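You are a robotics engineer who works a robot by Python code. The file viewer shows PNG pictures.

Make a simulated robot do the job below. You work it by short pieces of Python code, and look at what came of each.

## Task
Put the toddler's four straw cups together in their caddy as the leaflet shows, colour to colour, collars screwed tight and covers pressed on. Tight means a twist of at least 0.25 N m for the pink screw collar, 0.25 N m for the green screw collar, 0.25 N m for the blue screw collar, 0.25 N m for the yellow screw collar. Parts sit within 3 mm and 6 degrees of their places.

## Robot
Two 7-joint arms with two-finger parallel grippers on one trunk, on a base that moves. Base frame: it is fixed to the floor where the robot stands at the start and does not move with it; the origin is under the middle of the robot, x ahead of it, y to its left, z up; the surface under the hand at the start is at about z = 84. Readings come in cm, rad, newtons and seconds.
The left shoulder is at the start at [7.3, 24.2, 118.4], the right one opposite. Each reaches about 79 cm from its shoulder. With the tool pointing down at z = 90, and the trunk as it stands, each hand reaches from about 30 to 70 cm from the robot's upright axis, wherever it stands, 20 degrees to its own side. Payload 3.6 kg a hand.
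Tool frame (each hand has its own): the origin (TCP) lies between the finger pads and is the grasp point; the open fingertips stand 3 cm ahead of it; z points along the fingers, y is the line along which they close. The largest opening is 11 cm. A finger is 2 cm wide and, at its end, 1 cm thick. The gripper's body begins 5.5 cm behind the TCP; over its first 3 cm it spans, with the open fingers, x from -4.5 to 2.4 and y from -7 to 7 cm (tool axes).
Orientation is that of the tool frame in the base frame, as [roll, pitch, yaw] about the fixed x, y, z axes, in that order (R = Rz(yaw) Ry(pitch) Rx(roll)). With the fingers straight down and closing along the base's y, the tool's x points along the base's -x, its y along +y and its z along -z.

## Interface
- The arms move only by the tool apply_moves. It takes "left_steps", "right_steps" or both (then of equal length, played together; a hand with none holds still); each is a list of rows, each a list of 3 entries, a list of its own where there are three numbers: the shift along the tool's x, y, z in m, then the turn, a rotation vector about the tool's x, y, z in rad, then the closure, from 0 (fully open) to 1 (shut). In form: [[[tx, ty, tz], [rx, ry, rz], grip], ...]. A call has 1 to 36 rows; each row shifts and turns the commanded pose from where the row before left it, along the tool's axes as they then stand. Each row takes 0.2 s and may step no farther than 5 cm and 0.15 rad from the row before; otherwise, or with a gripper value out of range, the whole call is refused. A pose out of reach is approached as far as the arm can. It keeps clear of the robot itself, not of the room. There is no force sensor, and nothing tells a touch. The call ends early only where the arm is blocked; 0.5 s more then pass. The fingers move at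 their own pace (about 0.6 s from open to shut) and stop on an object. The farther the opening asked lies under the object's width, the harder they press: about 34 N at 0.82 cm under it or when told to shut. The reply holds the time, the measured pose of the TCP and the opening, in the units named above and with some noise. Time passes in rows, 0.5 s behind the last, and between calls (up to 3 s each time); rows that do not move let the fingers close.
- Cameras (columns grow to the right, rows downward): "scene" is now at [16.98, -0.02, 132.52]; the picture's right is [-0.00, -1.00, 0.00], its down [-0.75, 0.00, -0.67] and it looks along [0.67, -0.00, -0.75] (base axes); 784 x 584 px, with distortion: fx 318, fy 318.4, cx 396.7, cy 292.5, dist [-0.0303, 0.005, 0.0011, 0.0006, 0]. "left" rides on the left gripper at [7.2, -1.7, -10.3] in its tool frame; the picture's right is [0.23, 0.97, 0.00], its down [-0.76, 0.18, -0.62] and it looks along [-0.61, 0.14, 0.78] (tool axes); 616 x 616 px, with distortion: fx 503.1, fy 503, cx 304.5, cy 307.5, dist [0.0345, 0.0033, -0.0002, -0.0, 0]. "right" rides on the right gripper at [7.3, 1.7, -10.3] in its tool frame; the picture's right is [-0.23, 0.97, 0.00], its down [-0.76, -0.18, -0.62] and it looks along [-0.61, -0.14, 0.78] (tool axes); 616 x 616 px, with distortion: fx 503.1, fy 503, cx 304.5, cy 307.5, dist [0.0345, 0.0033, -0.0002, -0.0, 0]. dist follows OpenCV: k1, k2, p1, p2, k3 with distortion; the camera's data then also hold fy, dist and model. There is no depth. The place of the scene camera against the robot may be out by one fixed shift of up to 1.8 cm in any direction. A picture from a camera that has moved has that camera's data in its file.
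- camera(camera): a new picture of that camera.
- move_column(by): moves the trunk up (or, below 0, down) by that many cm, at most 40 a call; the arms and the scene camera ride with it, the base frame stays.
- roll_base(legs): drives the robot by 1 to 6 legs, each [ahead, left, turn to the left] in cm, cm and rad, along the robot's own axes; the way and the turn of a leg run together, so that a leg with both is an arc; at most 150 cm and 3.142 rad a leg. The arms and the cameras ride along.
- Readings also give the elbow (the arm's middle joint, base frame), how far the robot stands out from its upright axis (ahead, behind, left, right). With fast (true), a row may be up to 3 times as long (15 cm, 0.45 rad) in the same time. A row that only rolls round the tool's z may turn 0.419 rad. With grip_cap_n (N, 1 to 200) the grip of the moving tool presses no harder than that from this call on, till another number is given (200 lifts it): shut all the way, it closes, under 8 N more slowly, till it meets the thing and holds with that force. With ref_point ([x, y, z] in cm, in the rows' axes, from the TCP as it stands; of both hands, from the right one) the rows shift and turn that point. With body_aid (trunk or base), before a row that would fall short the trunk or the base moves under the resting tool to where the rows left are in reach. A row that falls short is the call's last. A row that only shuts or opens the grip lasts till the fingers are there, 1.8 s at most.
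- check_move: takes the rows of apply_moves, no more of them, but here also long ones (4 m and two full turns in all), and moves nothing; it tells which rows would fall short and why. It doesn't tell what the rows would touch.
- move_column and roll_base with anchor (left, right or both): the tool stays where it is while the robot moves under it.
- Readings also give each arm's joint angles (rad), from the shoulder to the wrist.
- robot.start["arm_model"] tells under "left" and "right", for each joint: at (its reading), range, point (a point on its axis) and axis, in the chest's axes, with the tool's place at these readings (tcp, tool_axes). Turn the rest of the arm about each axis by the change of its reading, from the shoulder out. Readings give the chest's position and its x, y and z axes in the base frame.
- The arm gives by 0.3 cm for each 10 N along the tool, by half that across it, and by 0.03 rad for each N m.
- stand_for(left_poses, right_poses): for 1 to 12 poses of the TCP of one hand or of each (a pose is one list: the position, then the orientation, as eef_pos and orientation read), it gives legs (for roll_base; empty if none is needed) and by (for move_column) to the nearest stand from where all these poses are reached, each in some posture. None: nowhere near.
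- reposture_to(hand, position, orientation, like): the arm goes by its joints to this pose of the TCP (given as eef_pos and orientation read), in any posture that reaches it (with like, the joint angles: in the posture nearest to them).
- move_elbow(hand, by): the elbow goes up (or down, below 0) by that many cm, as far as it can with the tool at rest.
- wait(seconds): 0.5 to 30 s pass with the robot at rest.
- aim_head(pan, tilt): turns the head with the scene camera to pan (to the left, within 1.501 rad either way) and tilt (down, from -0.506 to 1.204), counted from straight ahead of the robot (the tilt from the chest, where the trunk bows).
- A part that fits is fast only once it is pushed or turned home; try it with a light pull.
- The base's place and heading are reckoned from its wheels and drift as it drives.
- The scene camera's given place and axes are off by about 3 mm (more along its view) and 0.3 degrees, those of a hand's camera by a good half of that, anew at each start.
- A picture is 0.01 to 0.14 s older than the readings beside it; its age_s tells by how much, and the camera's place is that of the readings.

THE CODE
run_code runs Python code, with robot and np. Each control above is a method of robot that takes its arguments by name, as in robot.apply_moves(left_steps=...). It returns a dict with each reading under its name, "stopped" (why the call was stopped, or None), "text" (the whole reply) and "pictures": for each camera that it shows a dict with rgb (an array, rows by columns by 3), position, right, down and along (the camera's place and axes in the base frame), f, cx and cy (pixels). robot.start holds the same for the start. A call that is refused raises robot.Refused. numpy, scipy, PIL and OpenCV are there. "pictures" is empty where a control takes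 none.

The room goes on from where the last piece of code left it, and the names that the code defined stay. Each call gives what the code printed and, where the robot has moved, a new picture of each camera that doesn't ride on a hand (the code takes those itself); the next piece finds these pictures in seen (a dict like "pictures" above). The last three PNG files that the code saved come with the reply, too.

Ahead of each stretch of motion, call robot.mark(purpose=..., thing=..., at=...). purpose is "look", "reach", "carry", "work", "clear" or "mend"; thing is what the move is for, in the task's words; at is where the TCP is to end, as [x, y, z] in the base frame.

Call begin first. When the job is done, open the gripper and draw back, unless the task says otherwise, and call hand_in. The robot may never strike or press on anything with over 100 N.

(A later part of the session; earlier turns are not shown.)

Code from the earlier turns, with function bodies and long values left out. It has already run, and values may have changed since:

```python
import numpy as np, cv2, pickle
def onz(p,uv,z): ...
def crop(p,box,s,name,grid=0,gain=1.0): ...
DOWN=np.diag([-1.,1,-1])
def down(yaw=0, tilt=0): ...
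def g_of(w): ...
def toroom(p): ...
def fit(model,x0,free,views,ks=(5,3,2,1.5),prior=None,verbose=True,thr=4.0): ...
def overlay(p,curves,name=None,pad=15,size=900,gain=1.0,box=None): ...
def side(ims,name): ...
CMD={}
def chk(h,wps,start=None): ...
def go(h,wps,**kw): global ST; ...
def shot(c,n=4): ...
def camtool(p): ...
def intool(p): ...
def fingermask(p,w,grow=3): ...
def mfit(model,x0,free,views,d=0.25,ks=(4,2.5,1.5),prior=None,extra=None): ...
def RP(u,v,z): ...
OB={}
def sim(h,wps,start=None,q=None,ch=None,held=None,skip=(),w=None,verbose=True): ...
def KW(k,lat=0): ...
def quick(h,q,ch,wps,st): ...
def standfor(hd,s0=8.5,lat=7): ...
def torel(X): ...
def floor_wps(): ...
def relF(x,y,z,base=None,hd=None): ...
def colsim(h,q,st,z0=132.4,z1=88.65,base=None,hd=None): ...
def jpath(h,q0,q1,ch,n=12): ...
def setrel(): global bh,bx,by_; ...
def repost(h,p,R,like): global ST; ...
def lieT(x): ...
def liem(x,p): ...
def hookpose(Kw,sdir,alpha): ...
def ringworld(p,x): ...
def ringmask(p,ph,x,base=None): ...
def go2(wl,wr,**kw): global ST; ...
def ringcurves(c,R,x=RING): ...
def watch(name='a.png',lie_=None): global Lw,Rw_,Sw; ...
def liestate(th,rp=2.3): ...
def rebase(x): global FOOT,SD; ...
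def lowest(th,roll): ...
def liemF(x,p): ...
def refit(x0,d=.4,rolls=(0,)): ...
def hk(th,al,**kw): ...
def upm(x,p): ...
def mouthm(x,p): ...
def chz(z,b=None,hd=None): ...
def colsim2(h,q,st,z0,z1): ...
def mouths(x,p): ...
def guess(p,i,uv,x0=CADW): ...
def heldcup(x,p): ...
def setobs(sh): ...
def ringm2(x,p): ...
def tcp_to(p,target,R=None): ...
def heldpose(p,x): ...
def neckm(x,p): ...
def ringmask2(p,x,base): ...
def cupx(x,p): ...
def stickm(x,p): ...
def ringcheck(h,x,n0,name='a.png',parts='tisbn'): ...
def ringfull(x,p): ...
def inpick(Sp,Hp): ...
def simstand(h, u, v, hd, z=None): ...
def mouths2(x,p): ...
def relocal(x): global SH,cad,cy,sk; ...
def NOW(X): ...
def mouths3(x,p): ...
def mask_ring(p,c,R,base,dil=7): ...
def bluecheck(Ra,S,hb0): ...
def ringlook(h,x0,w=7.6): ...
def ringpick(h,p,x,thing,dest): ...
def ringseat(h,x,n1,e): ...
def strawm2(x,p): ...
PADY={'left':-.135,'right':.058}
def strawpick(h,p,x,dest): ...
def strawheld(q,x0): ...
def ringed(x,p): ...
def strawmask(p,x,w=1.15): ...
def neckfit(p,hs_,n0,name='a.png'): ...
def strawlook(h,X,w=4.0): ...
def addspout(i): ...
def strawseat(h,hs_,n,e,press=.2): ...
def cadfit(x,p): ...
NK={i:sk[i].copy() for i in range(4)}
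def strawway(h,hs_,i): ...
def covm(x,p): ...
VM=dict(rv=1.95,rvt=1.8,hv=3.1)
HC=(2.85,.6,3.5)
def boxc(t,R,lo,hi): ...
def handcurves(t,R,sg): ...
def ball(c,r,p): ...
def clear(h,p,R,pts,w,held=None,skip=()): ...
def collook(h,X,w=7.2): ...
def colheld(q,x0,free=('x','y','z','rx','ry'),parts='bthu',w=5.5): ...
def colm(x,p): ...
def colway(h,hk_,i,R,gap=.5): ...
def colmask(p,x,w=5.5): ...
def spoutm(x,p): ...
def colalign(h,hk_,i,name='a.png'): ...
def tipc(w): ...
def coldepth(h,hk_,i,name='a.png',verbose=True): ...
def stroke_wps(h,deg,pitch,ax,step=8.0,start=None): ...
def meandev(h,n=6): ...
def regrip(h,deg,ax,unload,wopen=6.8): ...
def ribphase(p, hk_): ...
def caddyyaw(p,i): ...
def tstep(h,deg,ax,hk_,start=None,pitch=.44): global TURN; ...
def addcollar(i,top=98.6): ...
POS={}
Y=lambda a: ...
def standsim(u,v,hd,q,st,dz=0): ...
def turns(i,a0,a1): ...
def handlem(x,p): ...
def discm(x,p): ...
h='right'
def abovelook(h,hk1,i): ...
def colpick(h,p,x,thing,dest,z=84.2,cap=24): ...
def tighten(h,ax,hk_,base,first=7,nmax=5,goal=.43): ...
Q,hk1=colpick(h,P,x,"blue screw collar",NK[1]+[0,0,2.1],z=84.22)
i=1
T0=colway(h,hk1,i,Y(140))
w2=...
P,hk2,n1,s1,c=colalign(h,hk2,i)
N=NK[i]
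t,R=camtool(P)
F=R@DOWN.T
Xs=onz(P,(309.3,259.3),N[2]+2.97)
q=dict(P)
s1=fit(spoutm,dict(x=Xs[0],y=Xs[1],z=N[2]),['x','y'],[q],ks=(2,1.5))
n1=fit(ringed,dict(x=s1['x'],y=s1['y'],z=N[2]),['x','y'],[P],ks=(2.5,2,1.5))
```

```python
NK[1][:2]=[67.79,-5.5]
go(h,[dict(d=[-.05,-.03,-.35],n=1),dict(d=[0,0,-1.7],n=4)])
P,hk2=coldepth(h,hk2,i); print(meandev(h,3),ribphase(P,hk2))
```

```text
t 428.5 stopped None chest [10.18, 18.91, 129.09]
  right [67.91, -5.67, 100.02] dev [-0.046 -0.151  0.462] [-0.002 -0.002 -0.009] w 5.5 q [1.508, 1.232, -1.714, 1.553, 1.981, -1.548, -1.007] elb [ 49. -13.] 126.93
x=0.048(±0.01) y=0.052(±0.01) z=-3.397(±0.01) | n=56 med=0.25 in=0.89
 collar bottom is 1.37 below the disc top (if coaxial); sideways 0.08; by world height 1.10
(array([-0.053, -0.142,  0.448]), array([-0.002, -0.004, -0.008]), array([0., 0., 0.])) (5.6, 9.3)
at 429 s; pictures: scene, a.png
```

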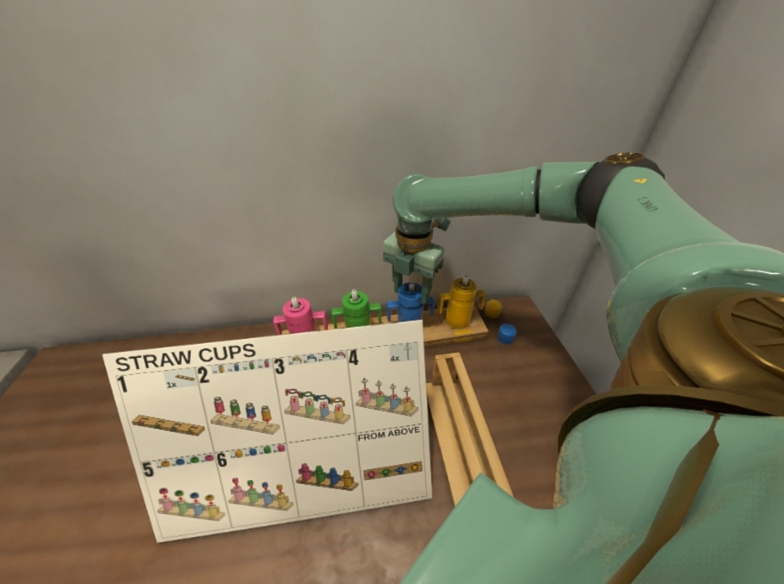

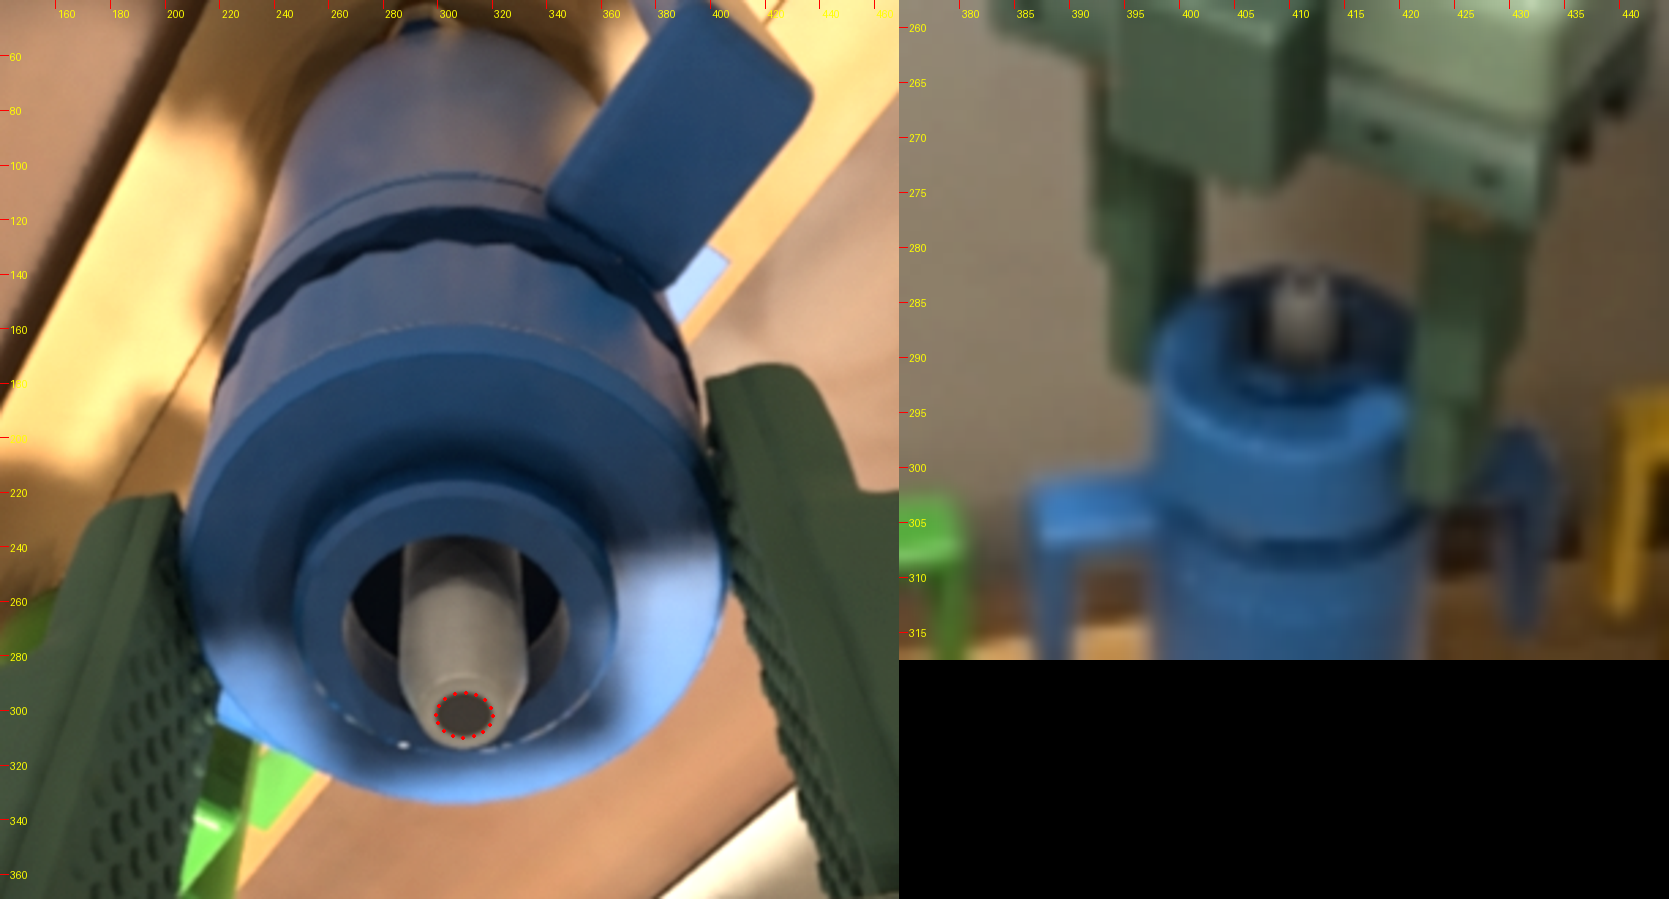

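```python
robot.mark(purpose="work",thing="blue screw collar",at=[float(v) for v in CMD[h][0]])
ax=(hk2['x']+.03,0); TURN=0; p_,R_=CMD[h]
P,lag=tstep(h,214,ax,hk2)
P,hk2=coldepth(h,hk2,i,'b.png')
```

```text
t 434.3 stopped None chest [10.19, 18.86, 129.25]
  right [67.77, -5.43, 99.8] dev [-0.132 -0.05   0.503] [-0.003 -0.001 -0.006] w 5.5 q [1.663, 1.208, -1.939, 1.548, 2.004, -1.449, 2.693] elb [ 50. -12.] 128.75
  turn 214: lag -0.0059 -0.0056 dz 0.50 0.51 ribs (7.35, 8.3)
x=0.073(±0.01) y=0.044(±0.01) z=-3.452(±0.01) | n=55 med=0.19 in=0.91
 collar bottom is 1.67 below the disc top (if coaxial); sideways -0.03; by world height 1.36
at 434 s; pictures: scene, b.png
```

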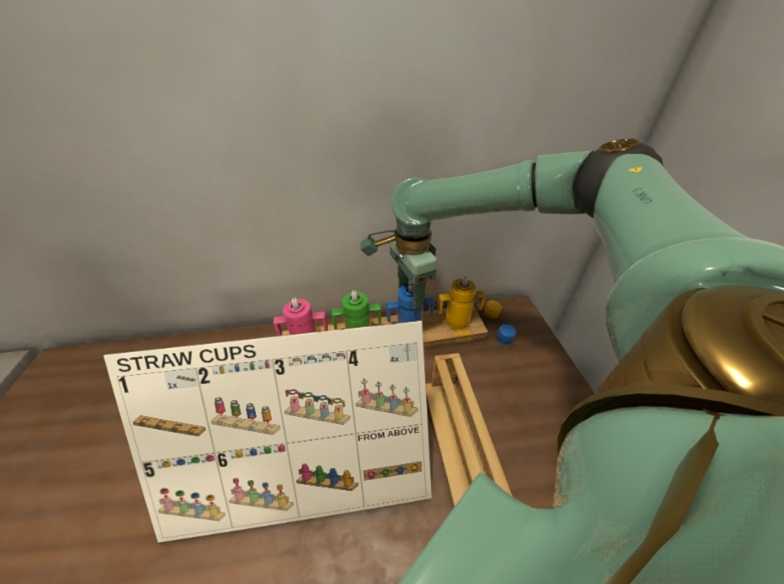

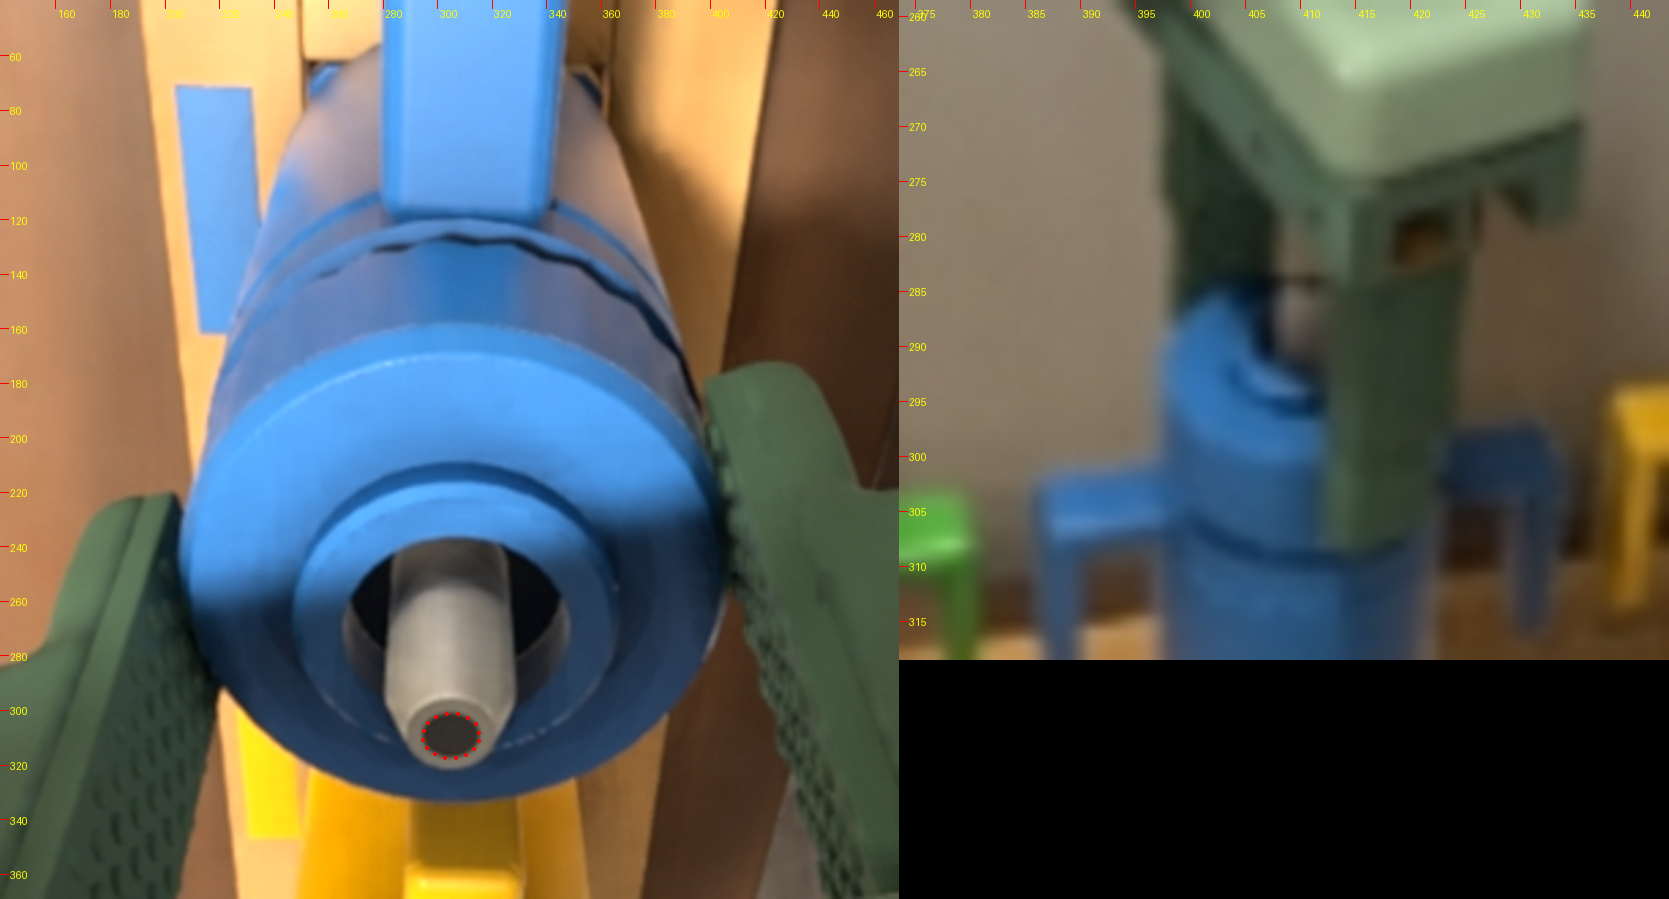

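```python
go(h,regrip(h,197,ax,0.35)); go(h,[dict(g=1,g0=1,n=1)],grip_cap_n=16)
P,hk2=coldepth(h,hk2,i,'b.png'); print('ribs',ribphase(P,hk2))
p_,R_=CMD[h]; ax=(hk2['x']+.03,0)
P,lag=tstep(h,202,ax,hk2,start=(p_-[0,0,.12],R_))
P,hk2=coldepth(h,hk2,i)
```

```text
t 437.5 stopped None chest [10.14, 18.81, 129.22]
  right [67.75, -5.51, 99.82] dev [-0.158 -0.052  0.173] [ 0.001 -0.    -0.009] w 6.84 q [1.513, 1.229, -1.731, 1.553, 1.981, -1.534, -0.712] elb [ 50. -13.] 126.95
t 438.9 stopped None chest [10.14, 18.83, 129.22]
  right [67.74, -5.38, 99.94] dev [-0.168  0.078  0.293] [-0.002 -0.007 -0.007] w 5.5 q [1.513, 1.232, -1.73, 1.564, 1.97, -1.532, -0.703] elb [ 50. -13.] 126.82
x=-0.101(±0.01) y=0.046(±0.01) z=-3.482(±0.02) | n=56 med=0.24 in=0.95
 collar bottom is 1.60 below the disc top (if coaxial); sideways 0.08; by world height 1.45
ribs (3.51, 9.1)
t 444.5 stopped None chest [10.24, 18.85, 129.01]
  right [67.87, -5.69, 99.64] dev [-0.062 -0.095  0.36 ] [ 0.001 -0.002 -0.007] w 5.5 q [1.691, 1.211, -1.974, 1.55, 2.009, -1.44, 2.775] elb [ 50. -12.] 128.32
  turn 416: lag -0.0066 -0.0085 dz 0.36 0.37 ribs (6.47, 5.6)
x=-0.085(±0.01) y=0.046(±0.01) z=-3.521(±0.01) | n=50 med=0.20 in=0.90
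 collar bottom is 1.90 below the disc top (if coaxial); sideways -0.03; by world height 1.58
at 444 s; pictures: scene, b.png, a.png
```

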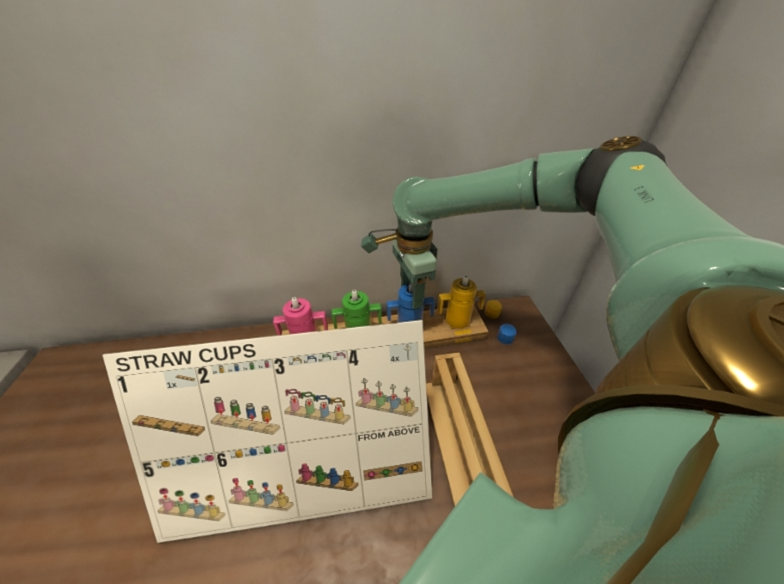

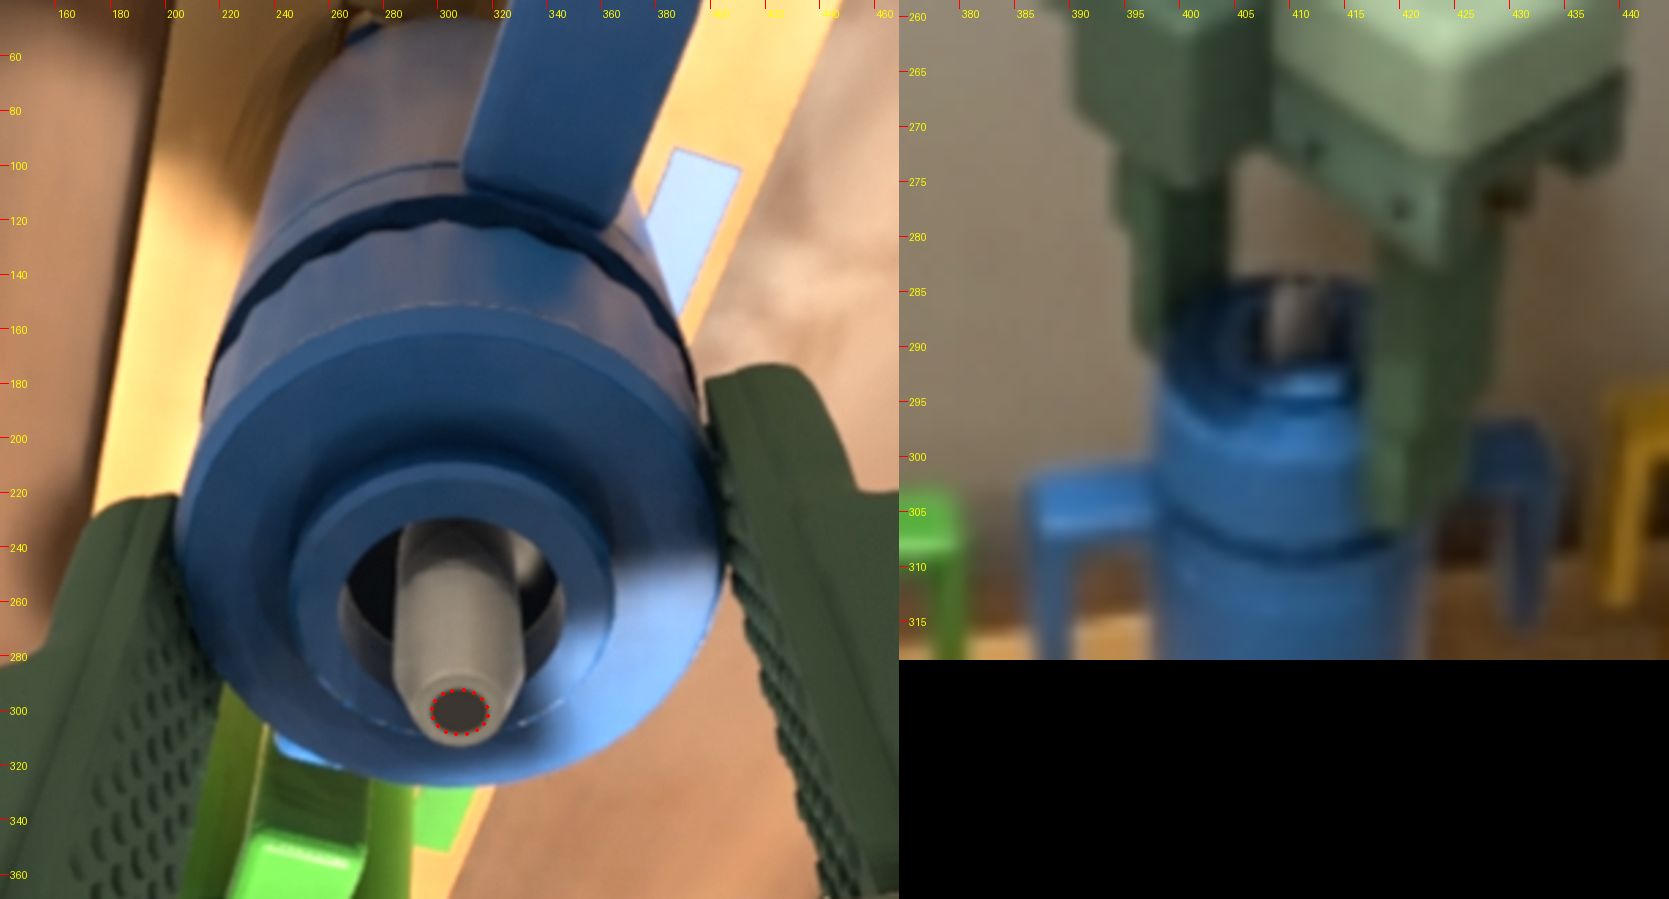

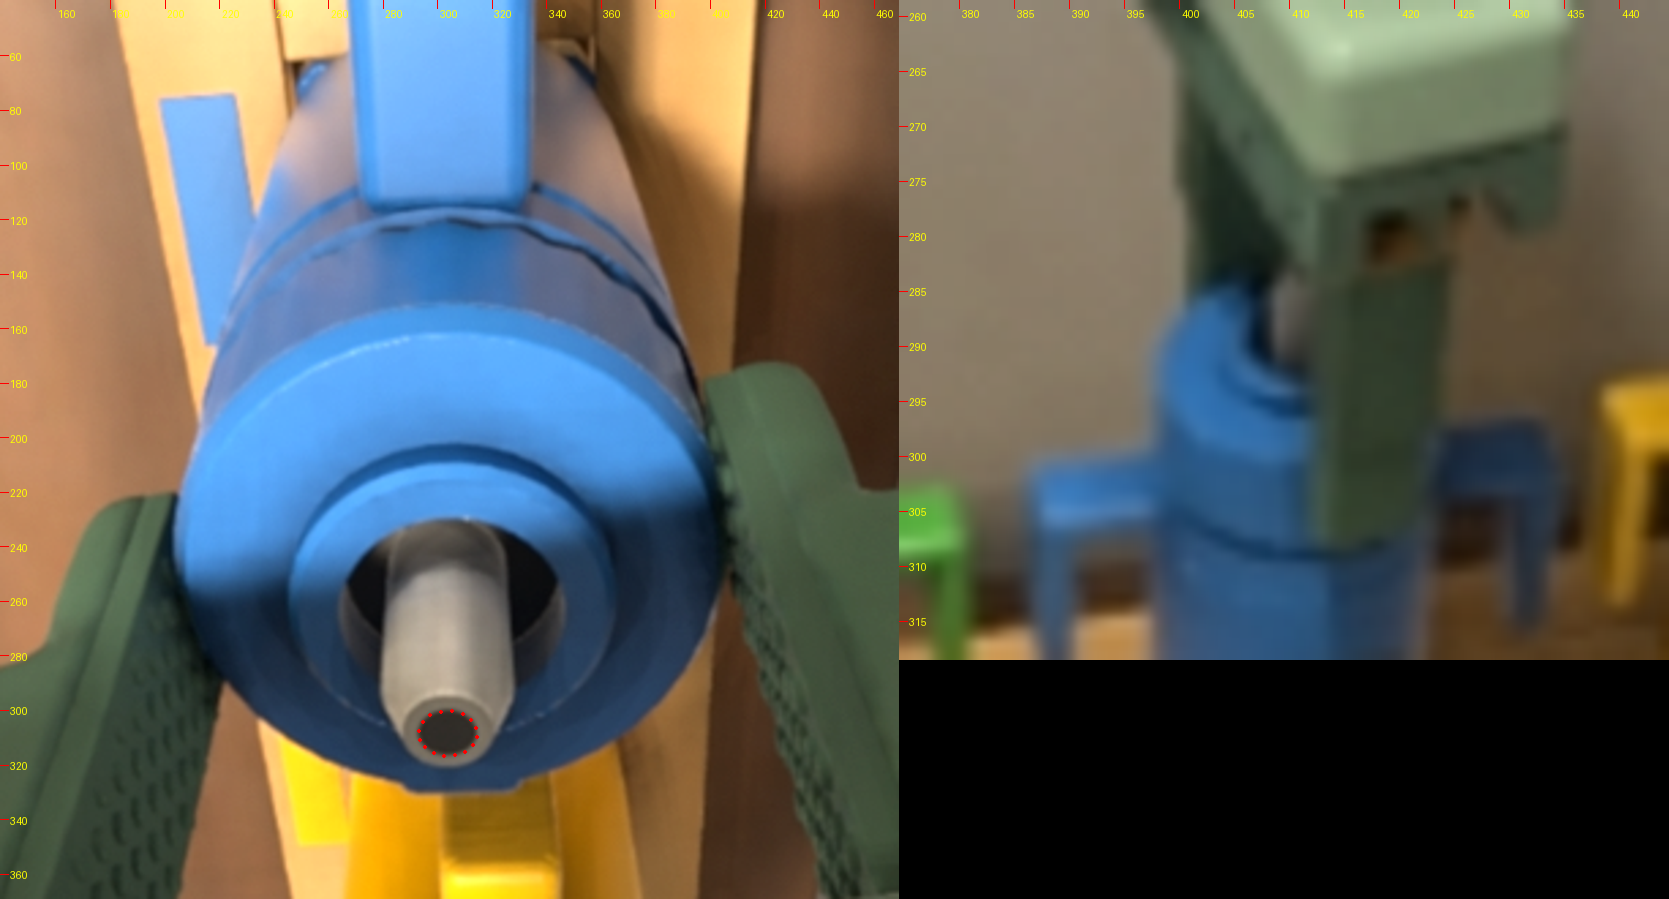

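```python
go(h,regrip(h,143,ax,0.2)); go(h,[dict(g=1,g0=1,n=1)],grip_cap_n=18)
P,hk2=coldepth(h,hk2,i,'b.png'); print('ribs',ribphase(P,hk2),meandev(h,2)[1])
p_,R_=CMD[h]; ax=(hk2['x']+.03,0)
P,base=tstep(h,116,ax,hk2,start=(p_-[0,0,.08],R_))
P,lag=tstep(h,14,ax,hk2); print('torque',(lag-base)/.03)
P,hk3=coldepth(h,hk2,i)
```

```text
t 447.3 stopped None chest [10.13, 18.79, 129.35]
  right [67.83, -5.68, 99.68] dev [-0.103 -0.156  0.2  ] [-0.003 -0.002 -0.007] w 6.82 q [1.529, 1.225, -1.763, 1.548, 1.977, -1.515, 0.309] elb [ 50. -12.] 127.14
t 448.2 stopped None chest [10.13, 18.77, 129.35]
  right [67.83, -5.7, 99.61] dev [-0.103 -0.176  0.13 ] [ 0.003 -0.003 -0.004] w 5.46 q [1.527, 1.227, -1.761, 1.548, 1.976, -1.508, 0.304] elb [ 50. -13.] 127.0
x=-0.013(±0.01) y=0.050(±0.01) z=-3.444(±0.02) | n=57 med=0.28 in=0.98
 collar bottom is 1.75 below the disc top (if coaxial); sideways 0.03; by world height 1.62
ribs (-4.28, 9.1) [ 0.002 -0.003 -0.007]
t 451.6 stopped None chest [10.2, 18.79, 129.08]
  right [67.85, -5.48, 99.41] dev [-0.086  0.015  0.152] [-0.002  0.003 -0.011] w 5.46 q [1.646, 1.211, -1.92, 1.543, 2.002, -1.456, 2.311] elb [ 50. -12.] 127.98
  turn 532: lag -0.0108 -0.0103 dz 0.15 0.13 ribs (-3.03, 1.8)
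t 452.4 stopped None chest [10.06, 18.87, 129.49]
  right [67.81, -5.47, 99.4] dev [-0.13   0.024  0.159] [ 0.    -0.001 -0.003] w 5.46 q [1.66, 1.206, -1.953, 1.543, 1.997, -1.429, 2.543] elb [ 50. -12.] 128.63
  turn 546: lag -0.0035 -0.0032 dz 0.16 0.15 ribs (-1.44, 2.0)
torque 0.24086950971174936
x=-0.008(±0.01) y=0.056(±0.01) z=-3.459(±0.02) | n=49 med=0.35 in=0.86
 collar bottom is 2.01 below the disc top (if coaxial); sideways -0.04; by world height 1.78
at 452 s; pictures: scene, b.png, a.png
```

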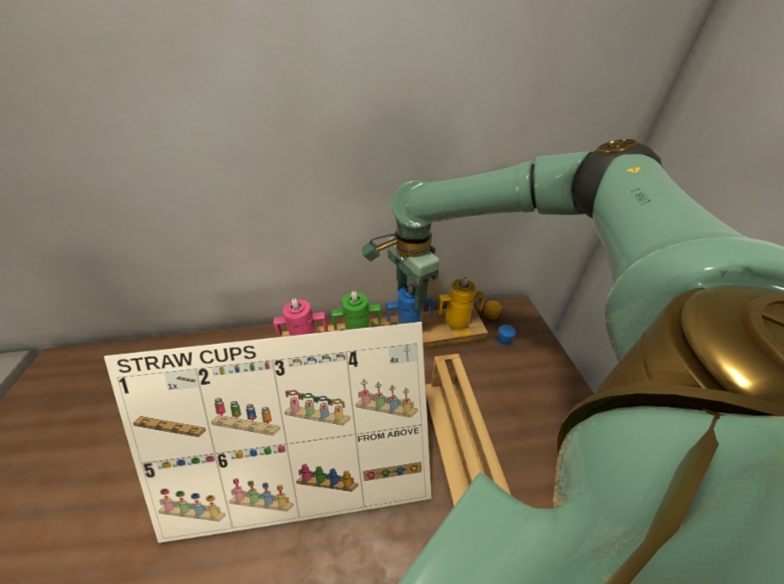

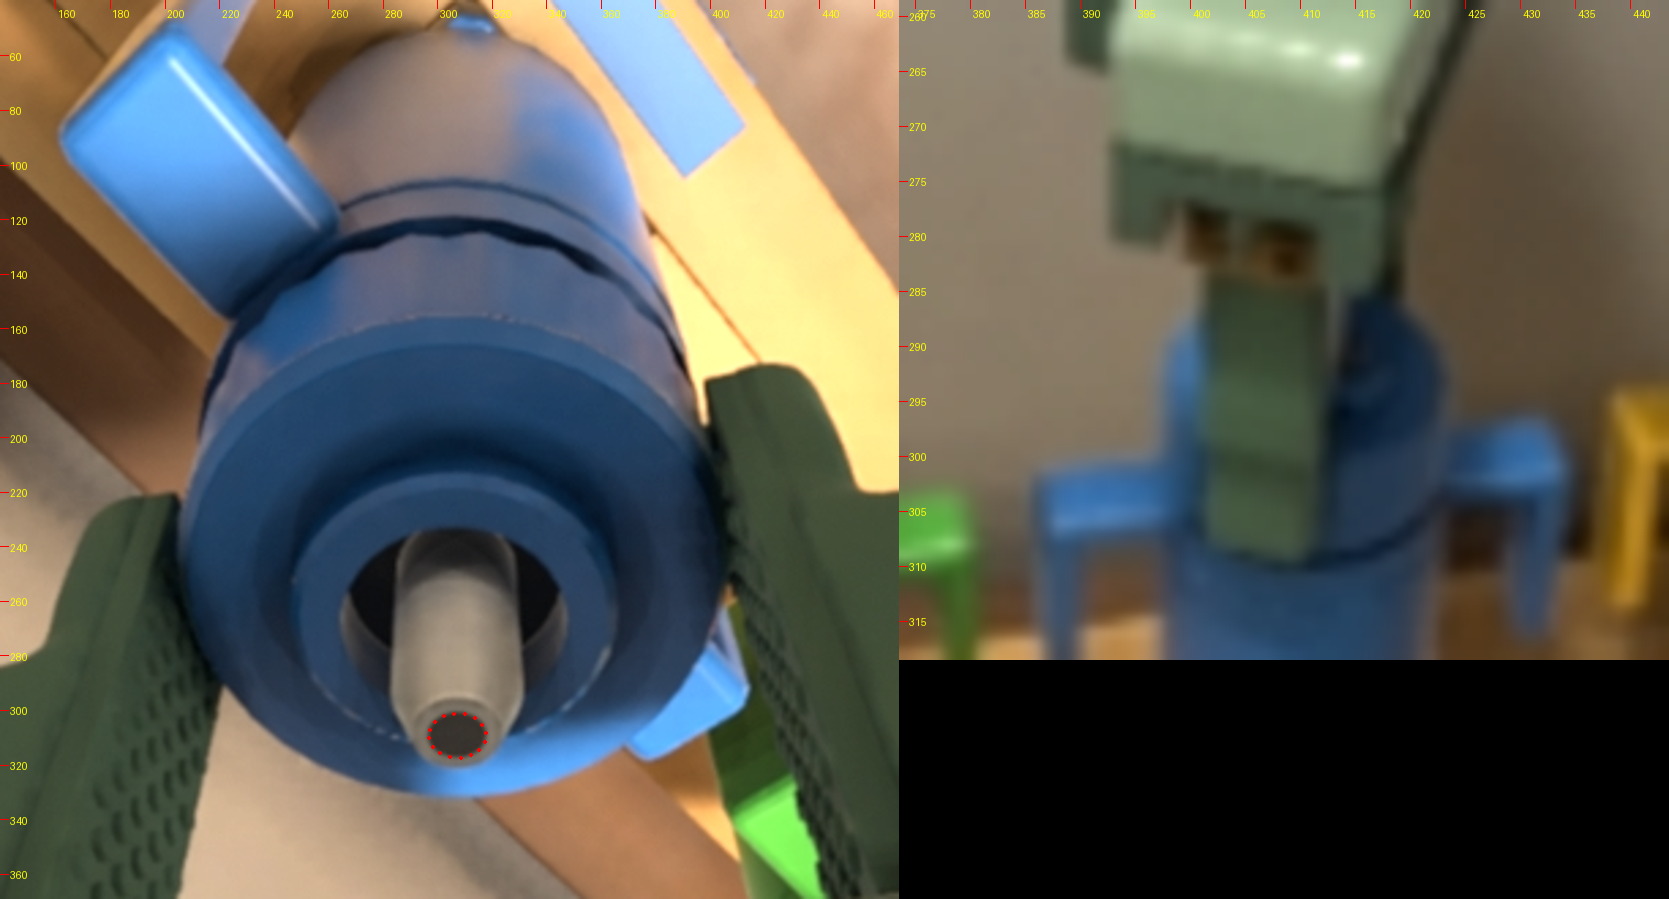

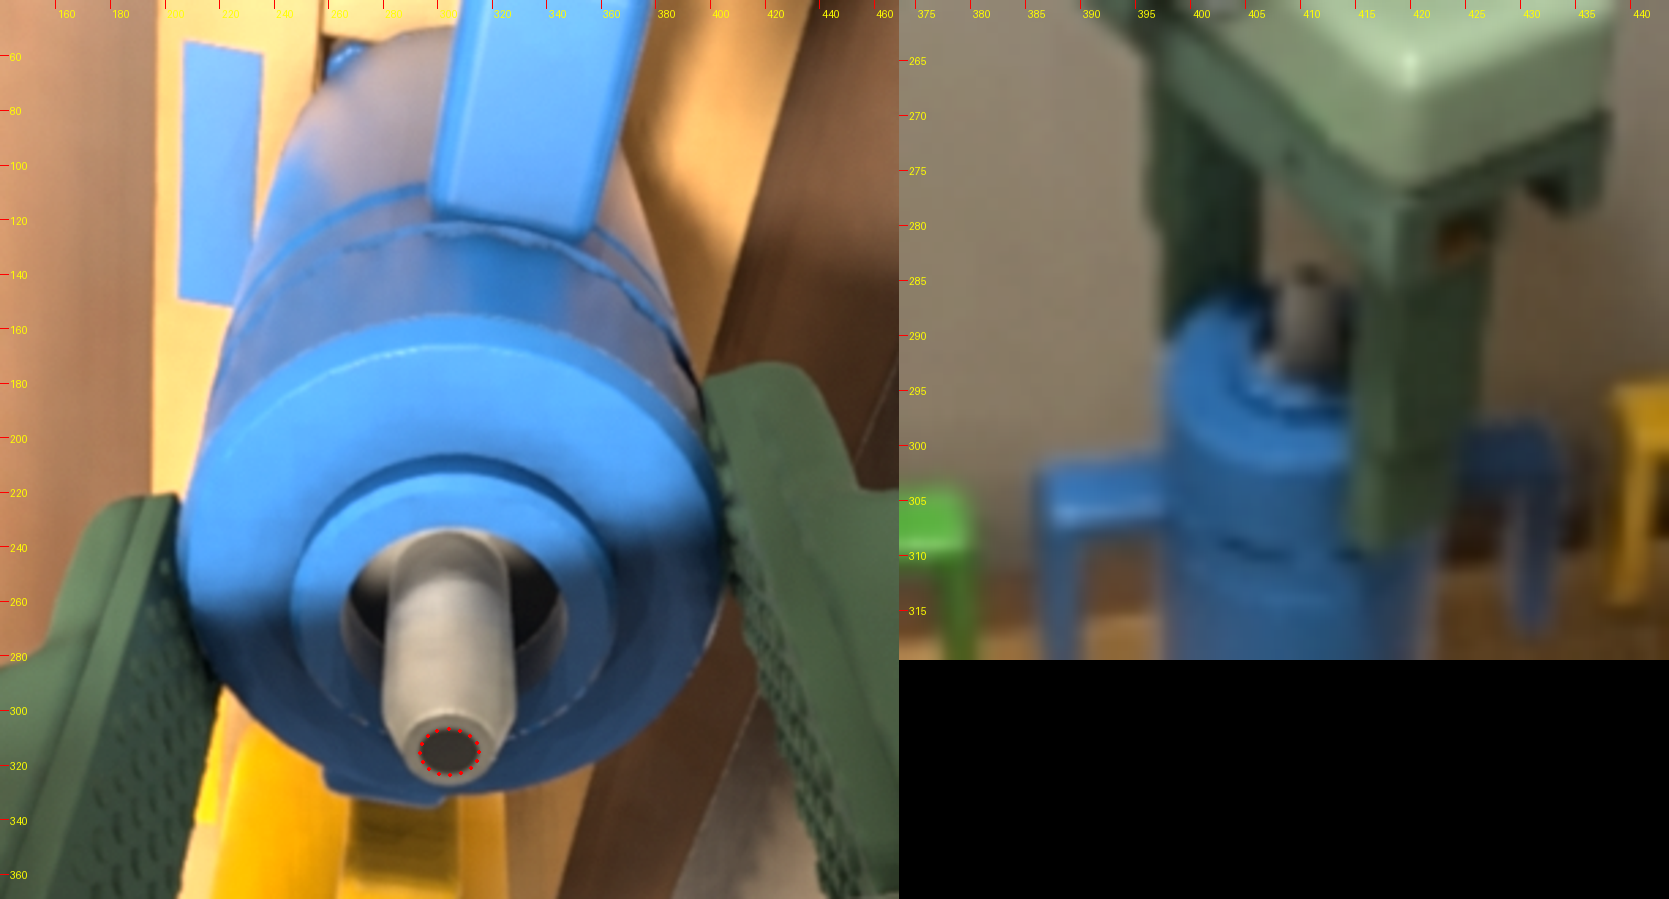

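```python
base=-.0075
P,tq=tighten(h,ax,hk2,base,first=5,nmax=3)
P,hk3=coldepth(h,hk2,i)
```

```text
t 452.9 stopped None chest [10.02, 18.89, 129.49]
  right [67.83, -5.47, 99.39] dev [-0.112  0.023  0.155] [-0.002 -0.001  0.008] w 5.46 q [1.662, 1.203, -1.955, 1.538, 2.0, -1.429, 2.616] elb [ 50. -12.] 128.62
  turn 551: lag 0.0078 0.0074 dz 0.16 0.07 ribs (-0.14, 2.8)
torque 0.5 w 5.46
x=-0.002(±0.01) y=0.047(±0.01) z=-3.475(±0.02) | n=53 med=0.43 in=0.81
 collar bottom is 2.01 below the disc top (if coaxial); sideways -0.03; by world height 1.88
at 453 s; pictures: scene, a.png
```

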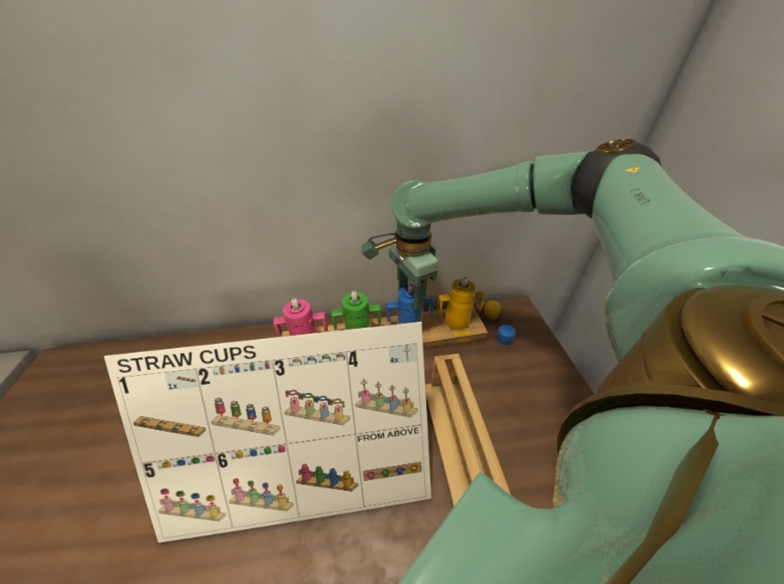

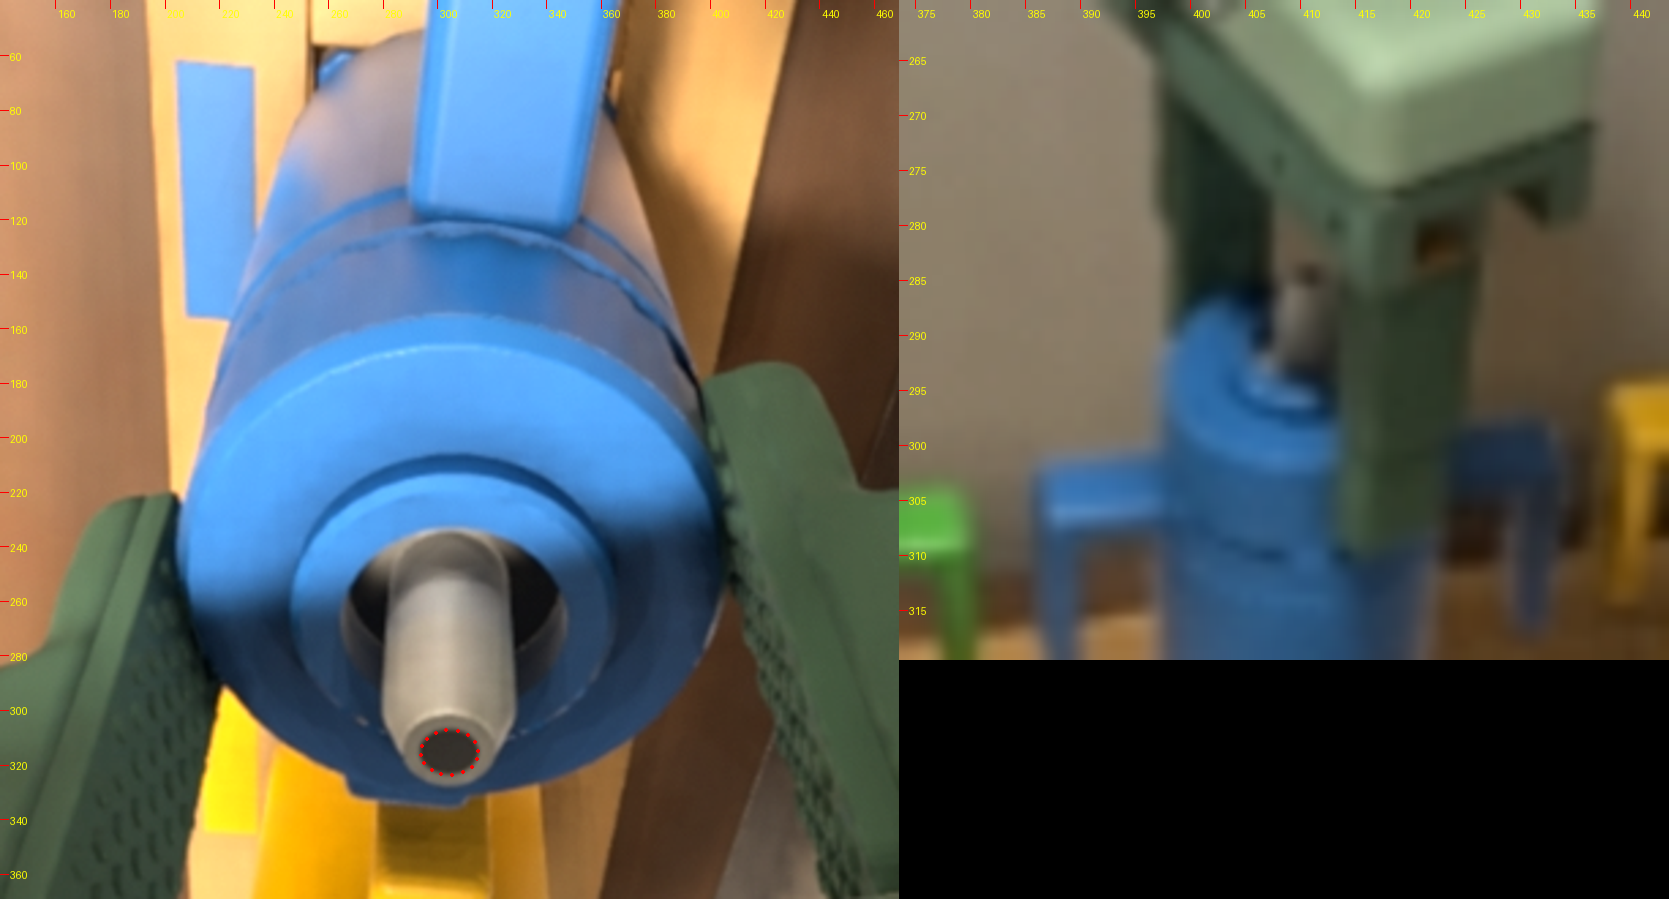

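```python
addcollar(1)
S=shot('scene')
for k in ('bcov','ycov'):
    xx=mfit(covm,dict(VM,x=POS[k][0]+.3,y=POS[k][1]-.2,z=84.2),['x','y'],[S],d=.2,ks=(3,2,1.5)); POS[k]=np.array([xx['x'],xx['y'],84.2]); print(k,toroom(POS[k]))
print({k:np.round(toroom(v.mean(0)),1) for k,v in OB.items()})
HV=(2.0,0.6,3.8)
def scan(X,skip,q0,st0,yaws,via):
    for ya in yaws:
        import io,contextlib
        f=io.StringIO()
        with contextlib.redirect_stdout(f): sim(h,via(ya)+[dict(p=X+[0,0,9],R=Y(ya)),dict(p=X+[0,0,3.7])],skip=skip,w=5.6,q=q0,start=st0)
        L=f.getvalue().strip().split('\n'); print(ya,'|',L[-2][L[-2].index('err'):][:17],L[-2].split('] ')[-1],'|',L[-1])
st0=(CMD[h][0]+[0,0,6.5],CMD[h][1]); q0,_=sim(h,[dict(d=[0,0,6.5])],verbose=False)
for k,ob in (('bcov','bcover'),('ycov','ycover')):
    print(k); X=POS[k]
    scan(X,(ob,),q0,st0,(-90,-70,-45,-20,0,20,45,70,90),lambda ya:[dict(p=X+[0,0,22],R=Y(ya))])
```

```text
x=58.578(±0.04) y=-26.944(±0.04) | n=72 med=0.27 in=1.00
bcov [ 62.924 -14.067]
x=66.996(±0.04) y=-28.772(±0.04) | n=72 med=0.20 in=0.97
ycov [ 71.539 -14.089]
{'leaf': array([41.5, 32.7]), 'rack': array([38.4,  4.5]), 'bcover': array([ 62.8, -14.1]), 'ycover': array([ 71.1, -14.1]), 'gcover': array([ 35.6, -20.6]), 'pcover': array([57.4, 36.1]), 'cup0': array([67.9, -3.4]), 'cup1': array([67.6,  8.6]), 'cup2': array([67.2, 20.6]), 'cup3': array([66.9, 32.6]), 'spout1': array([67.6,  8.6]), 'spout0': array([67.9, -3.4]), 'spout3': array([66.9, 32.6]), 'spout2': array([67.2, 20.6]), 'col3': array([66.9, 32.6]), 'col2': array([67.2, 20.6]), 'col0': array([67.9, -3.4]), 'col1': array([67.6,  8.6])}
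bcov
-90 | err 0.0 lim 0.27  127 spout0:cam=3.2 ycover:fing=3.6 cup0:fing=4.3 | [ 62.9 -14.1] 87.9 err 0.0 lim 0.10 q6min 0.89 q [ 1.71  1.52 -2.47  1.4   1.99 -0.89  2.25] elb [ 43. -20.] 127 col0:cam=-0.3 cup0:cam=0.3 spout0:cam=1.6
-70 | err 0.0 lim 0.27  127 cup0:fing=2.8 ycover:fing=3.5 col0:body=3.6 | [ 62.9 -14.1] 87.9 err 0.0 lim 0.10 q6min 0.89 q [ 1.71  1.52 -2.46  1.4   1.99 -0.89  1.9 ] elb [ 43. -20.] 127 cup0:body=1.2 ycover:fing=1.6 col0:cam=1.8
-45 | err 0.0 lim 0.27  127 cup0:fing=2.3 col0:body=2.7 ycover:fing=4.2 | [ 62.9 -14.1] 87.9 err 0.0 lim 0.11 q6min 0.89 q [ 1.7   1.52 -2.46  1.4   1.99 -0.89  1.47] elb [ 43. -20.] 127 cup0:body=0.9 col0:body=2.6 ycover:fing=2.9
-20 | err 0.0 lim 0.28  127 cup0:fing=2.2 col0:body=3.1 spout0:body=5.2 | [ 62.9 -14.1] 87.9 err 0.0 lim 0.11 q6min 0.89 q [ 1.7   1.52 -2.46  1.4   1.99 -0.89  1.03] elb [ 43. -20.] 127 cup0:body=0.6 col0:body=3.0 ycover:fing=4.6
0 | err 0.0 lim 0.28  127 col0:body=2.7 cup0:fing=3.3 spout0:body=4.8 | [ 62.9 -14.1] 87.9 err 0.0 lim 0.11 q6min 0.89 q [ 1.7   1.52 -2.45  1.4   1.99 -0.89  0.68] elb [ 43. -20.] 127 cup0:body=1.8 col0:body=2.6 spout0:body=4.8
20 | err 0.0 lim 0.28  127 cup0:body=3.4 col0:body=3.6 ycover:fing=5.4 | [ 62.9 -14.1] 87.9 err 0.0 lim 0.12 q6min 0.89 q [ 1.69  1.52 -2.45  1.4   1.99 -0.89  0.33] elb [ 43. -20.] 127 cup0:body=1.1 col0:body=3.5 ycover:fing=4.6
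45 | err 0.0 lim 0.28  127 col0:body=3.5 cup0:body=3.8 ycover:fing=4.2 | [ 62.9 -14.1] 87.9 err 0.0 lim 0.12 q6min 0.89 q [ 1.69  1.52 -2.45  1.4   1.99 -0.89 -0.1 ] elb [ 43. -20.] 127 cup0:body=1.9 ycover:fing=2.9 col0:body=3.5
70 | err 0.0 lim 0.28  127 ycover:fing=3.6 cup0:body=3.6 col0:body=4.1 | [ 62.9 -14.1] 87.9 err 0.0 lim 0.12 q6min 0.89 q [ 1.69  1.52 -2.45  1.4   1.99 -0.89 -0.54] elb [ 43. -20.] 127 cup0:body=1.6 ycover:fing=1.6 col0:body=4.0
90 | err 0.0 lim 0.28  127 col0:body=3.4 cup0:body=3.5 ycover:fing=3.6 | [ 62.9 -14.1] 87.9 err 0.0 lim 0.12 q6min 0.89 q [ 1.69  1.52 -2.45  1.4   1.99 -0.89 -0.89] elb [ 43. -20.] 127 cup0:body=1.3 ycover:fing=1.7 col0:body=3.3
ycov
-90 | err 0.0 lim 0.47  127 backwall:=1.4 bcover:fing=4.0 cup0:fing=4.3 | [ 71.5 -14.1] 87.9 err 0.0 lim 0.46 q6min 1.03 q [ 1.31  1.24 -2.1   0.86  2.4  -1.03  1.94] elb [ 48. -14.] 124 backwall:=1.4 col0:cam=1.6 cup0:cam=2.2
-70 | err 0.0 lim 0.48  127 backwall:=0.9 spout0:cam=3.0 bcover:fing=4.0 | [ 71.5 -14.1] 87.9 err 0.0 lim 0.47 q6min 1.04 q [ 1.3   1.25 -2.09  0.86  2.39 -1.04  1.6 ] elb [ 48. -14.] 124 col0:cam=-0.6 cup0:cam=0.0 backwall:=0.9
-45 | err 0.0 lim 0.50  127 backwall:=1.4 spout0:cam=3.0 col0:cam=4.2 | [ 71.5 -14.1] 87.9 err 0.0 lim 0.48 q6min 1.04 q [ 1.29  1.25 -2.07  0.86  2.38 -1.04  1.16] elb [ 48. -14.] 124 col0:cam=-0.5 cup0:cam=0.1 spout0:cam=1.2
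-20 | err 0.0 lim 0.52  127 col0:body=2.8 backwall:=3.0 cup0:fing=3.2 | [ 71.5 -14.1] 87.9 err 0.0 lim 0.49 q6min 1.05 q [ 1.28  1.25 -2.05  0.86  2.37 -1.05  0.73] elb [ 48. -14.] 124 cup0:body=1.9 col0:cam=2.3 backwall:=3.0
0 | err 0.0 lim 0.54  127 cup0:fing=1.7 col0:body=2.2 backwall:=3.0 | [ 71.5 -14.1] 87.9 err 0.0 lim 0.50 q6min 1.05 q [ 1.27  1.25 -2.04  0.86  2.37 -1.05  0.39] elb [ 48. -14.] 124 cup0:body=0.2 col0:body=2.1 backwall:=3.0
20 | err 0.0 lim 0.56  127 cup0:fing=1.5 col0:body=2.7 backwall:=3.0 | [ 71.5 -14.1] 87.9 err 0.0 lim 0.50 q6min 1.05 q [ 1.26  1.25 -2.02  0.86  2.36 -1.05  0.04] elb [ 48. -14.] 124 cup0:body=0.1 col0:body=2.6 backwall:=3.0
45 | err 0.0 lim 0.57  126 backwall:=1.4 cup0:fing=1.5 col0:body=2.2 | [ 71.5 -14.1] 87.9 err 0.0 lim 0.51 q6min 1.06 q [ 1.25  1.25 -2.01  0.86  2.35 -1.06 -0.39] elb [ 48. -14.] 124 cup0:body=0.0 backwall:=1.4 col0:body=2.2
70 | err 0.0 lim 0.59  126 backwall:=0.9 cup0:fing=2.9 col0:body=2.9 | [ 71.5 -14.1] 87.9 err 0.0 lim 0.52 q6min 1.06 q [ 1.24  1.25 -1.99  0.86  2.34 -1.06 -0.83] elb [ 48. -14.] 124 backwall:=0.9 cup0:body=1.2 bcover:fing=2.2
90 | err 0.0 lim 0.61  126 backwall:=1.4 col0:body=3.1 cup0:body=3.3 | [ 71.5 -14.1] 87.9 err 0.0 lim 0.52 q6min 1.06 q [ 1.23  1.26 -1.97  0.86  2.34 -1.06 -1.17] elb [ 48. -14.] 124 cup0:body=0.5 backwall:=1.4 bcover:fing=2.3
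at 453 s; pictures: none, as the robot has not moved
```

```python
def covlook(h,X,w=5.8):
    p=shot(h); p['mask']=fingermask(p,w); p['vparts']='bts'; x=mfit(covm,dict(VM,x=X[0],y=X[1],z=84.25),['x','y','z'],[p],d=.25,ks=(6,3,1.5))
    t,Rt=camtool(p); print('in tool',Rt.T@(np.array([x['x'],x['y'],x['z']])-t))
    side([overlay(p,covm(x,p),size=900,box=(180,40,440,300),gain=1.2),crop(p,(0,0,616,616),1.2,None,50,1.1)],'b.png'); return p,x
def covheld(q,x0,free=('x','y','z','rx','ry'),parts='bts',w=3.9):
    T=intool(q); T['mask']=fingermask(q,w); T['vparts']=parts
    return mfit(covm,x0,list(free),[T],d=.05,ks=(4,2,1.5),prior={k:1. for k in free if k in('rx','ry')}),T
def covpick(h,p,x,thing,dest,z=84.22,cap=28):
    t,Rt=camtool(p); c=np.array([x['x'],x['y'],z]); yaw=np.degrees(np.arctan2(-Rt[1,0],-Rt[0,0])); a_=tcp_to(p,c+[0,0,3.7]-Rt[:,1]*PADY[h],down(yaw))
    go(h,[dict(a_,n=3,g=g_of(5.0))]); go(h,[dict(g=1,g0=1,n=1)],grip_cap_n=cap)
    robot.mark(purpose="carry",thing=thing,at=[float(v) for v in dest])
    go(h,[dict(d=[0,0,2.0],n=2)])
    q=shot(h); hv_,T=covheld(q,dict(VM,x=0,y=PADY[h],z=-3.7,rx=0,ry=0))
    overlay(T,covm(hv_,T),'a.png',size=900,box=(180,110,430,360),gain=1.4); return q,hv_
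X=POS['bcov']
wc=[dict(d=[0,0,.15],g=g_of(7.0),g0=g_of(7.0),n=2),dict(d=[0,0,6.6],n=3)]
w1=[dict(p=RP(63.5,-8,106),R=Y(-18),g=g_of(5.8)),dict(p=RP(62.4,-14.2,101),R=Y(3)),dict(p=X+[0,0,9])]
_=sim(h,wc+w1+[dict(p=X+[0,0,3.7],g=g_of(5))],w=7); r=chk(h,wc+w1+[dict(p=X+[0,0,3.7])])
```

```text
[67.6  8.9] 99.4 err 0.0 lim 0.39 q6min 1.43 q [ 1.66  1.2  -1.96  1.53  2.01 -1.43  2.62] elb [ 50. -12.] 129 col1:fing=0.6 cup1:fing=0.9 spout1:fing=2.8
[67.6  8.9] 106.0 err 0.0 lim 0.30 q6min 1.47 q [ 1.81  1.24 -1.93  1.58  2.12 -1.64  2.7 ] elb [ 49. -13.] 131 col1:fing=0.6 cup1:fing=1.2 spout1:fing=2.8
[63.5 -8. ] 106.0 err 0.0 lim 0.39 q6min 1.65 q [ 1.83  1.72 -1.88  1.74  2.07 -1.77  1.54] elb [ 39. -24.] 128 spout0:fing=2.6 spout1:fing=2.7 col1:fing=4.4
[ 62.4 -14.2] 101.0 err 0.0 lim 0.55 q6min 1.58 q [ 1.84  1.82 -2.01  1.66  1.97 -1.58  0.92] elb [ 37. -25.] 127 spout0:fing=3.2 col0:fing=3.5 cup0:fing=4.1
[ 62.9 -14.1] 93.2 err 0.0 lim 0.29 q6min 1.19 q [ 1.79  1.68 -2.28  1.53  1.91 -1.19  0.77] elb [ 40. -23.] 127 col0:body=2.7 bcover:fing=2.9 cup0:body=3.4
[ 62.9 -14.1] 87.9 err 0.0 lim 0.13 q6min 0.89 q [ 1.69  1.52 -2.44  1.4   1.99 -0.89  0.63] elb [ 43. -20.] 127 bcover:fing=0.6 cup0:body=2.1 col0:body=2.7
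20 rows: every row is in reach
at 453 s; pictures: scene
```

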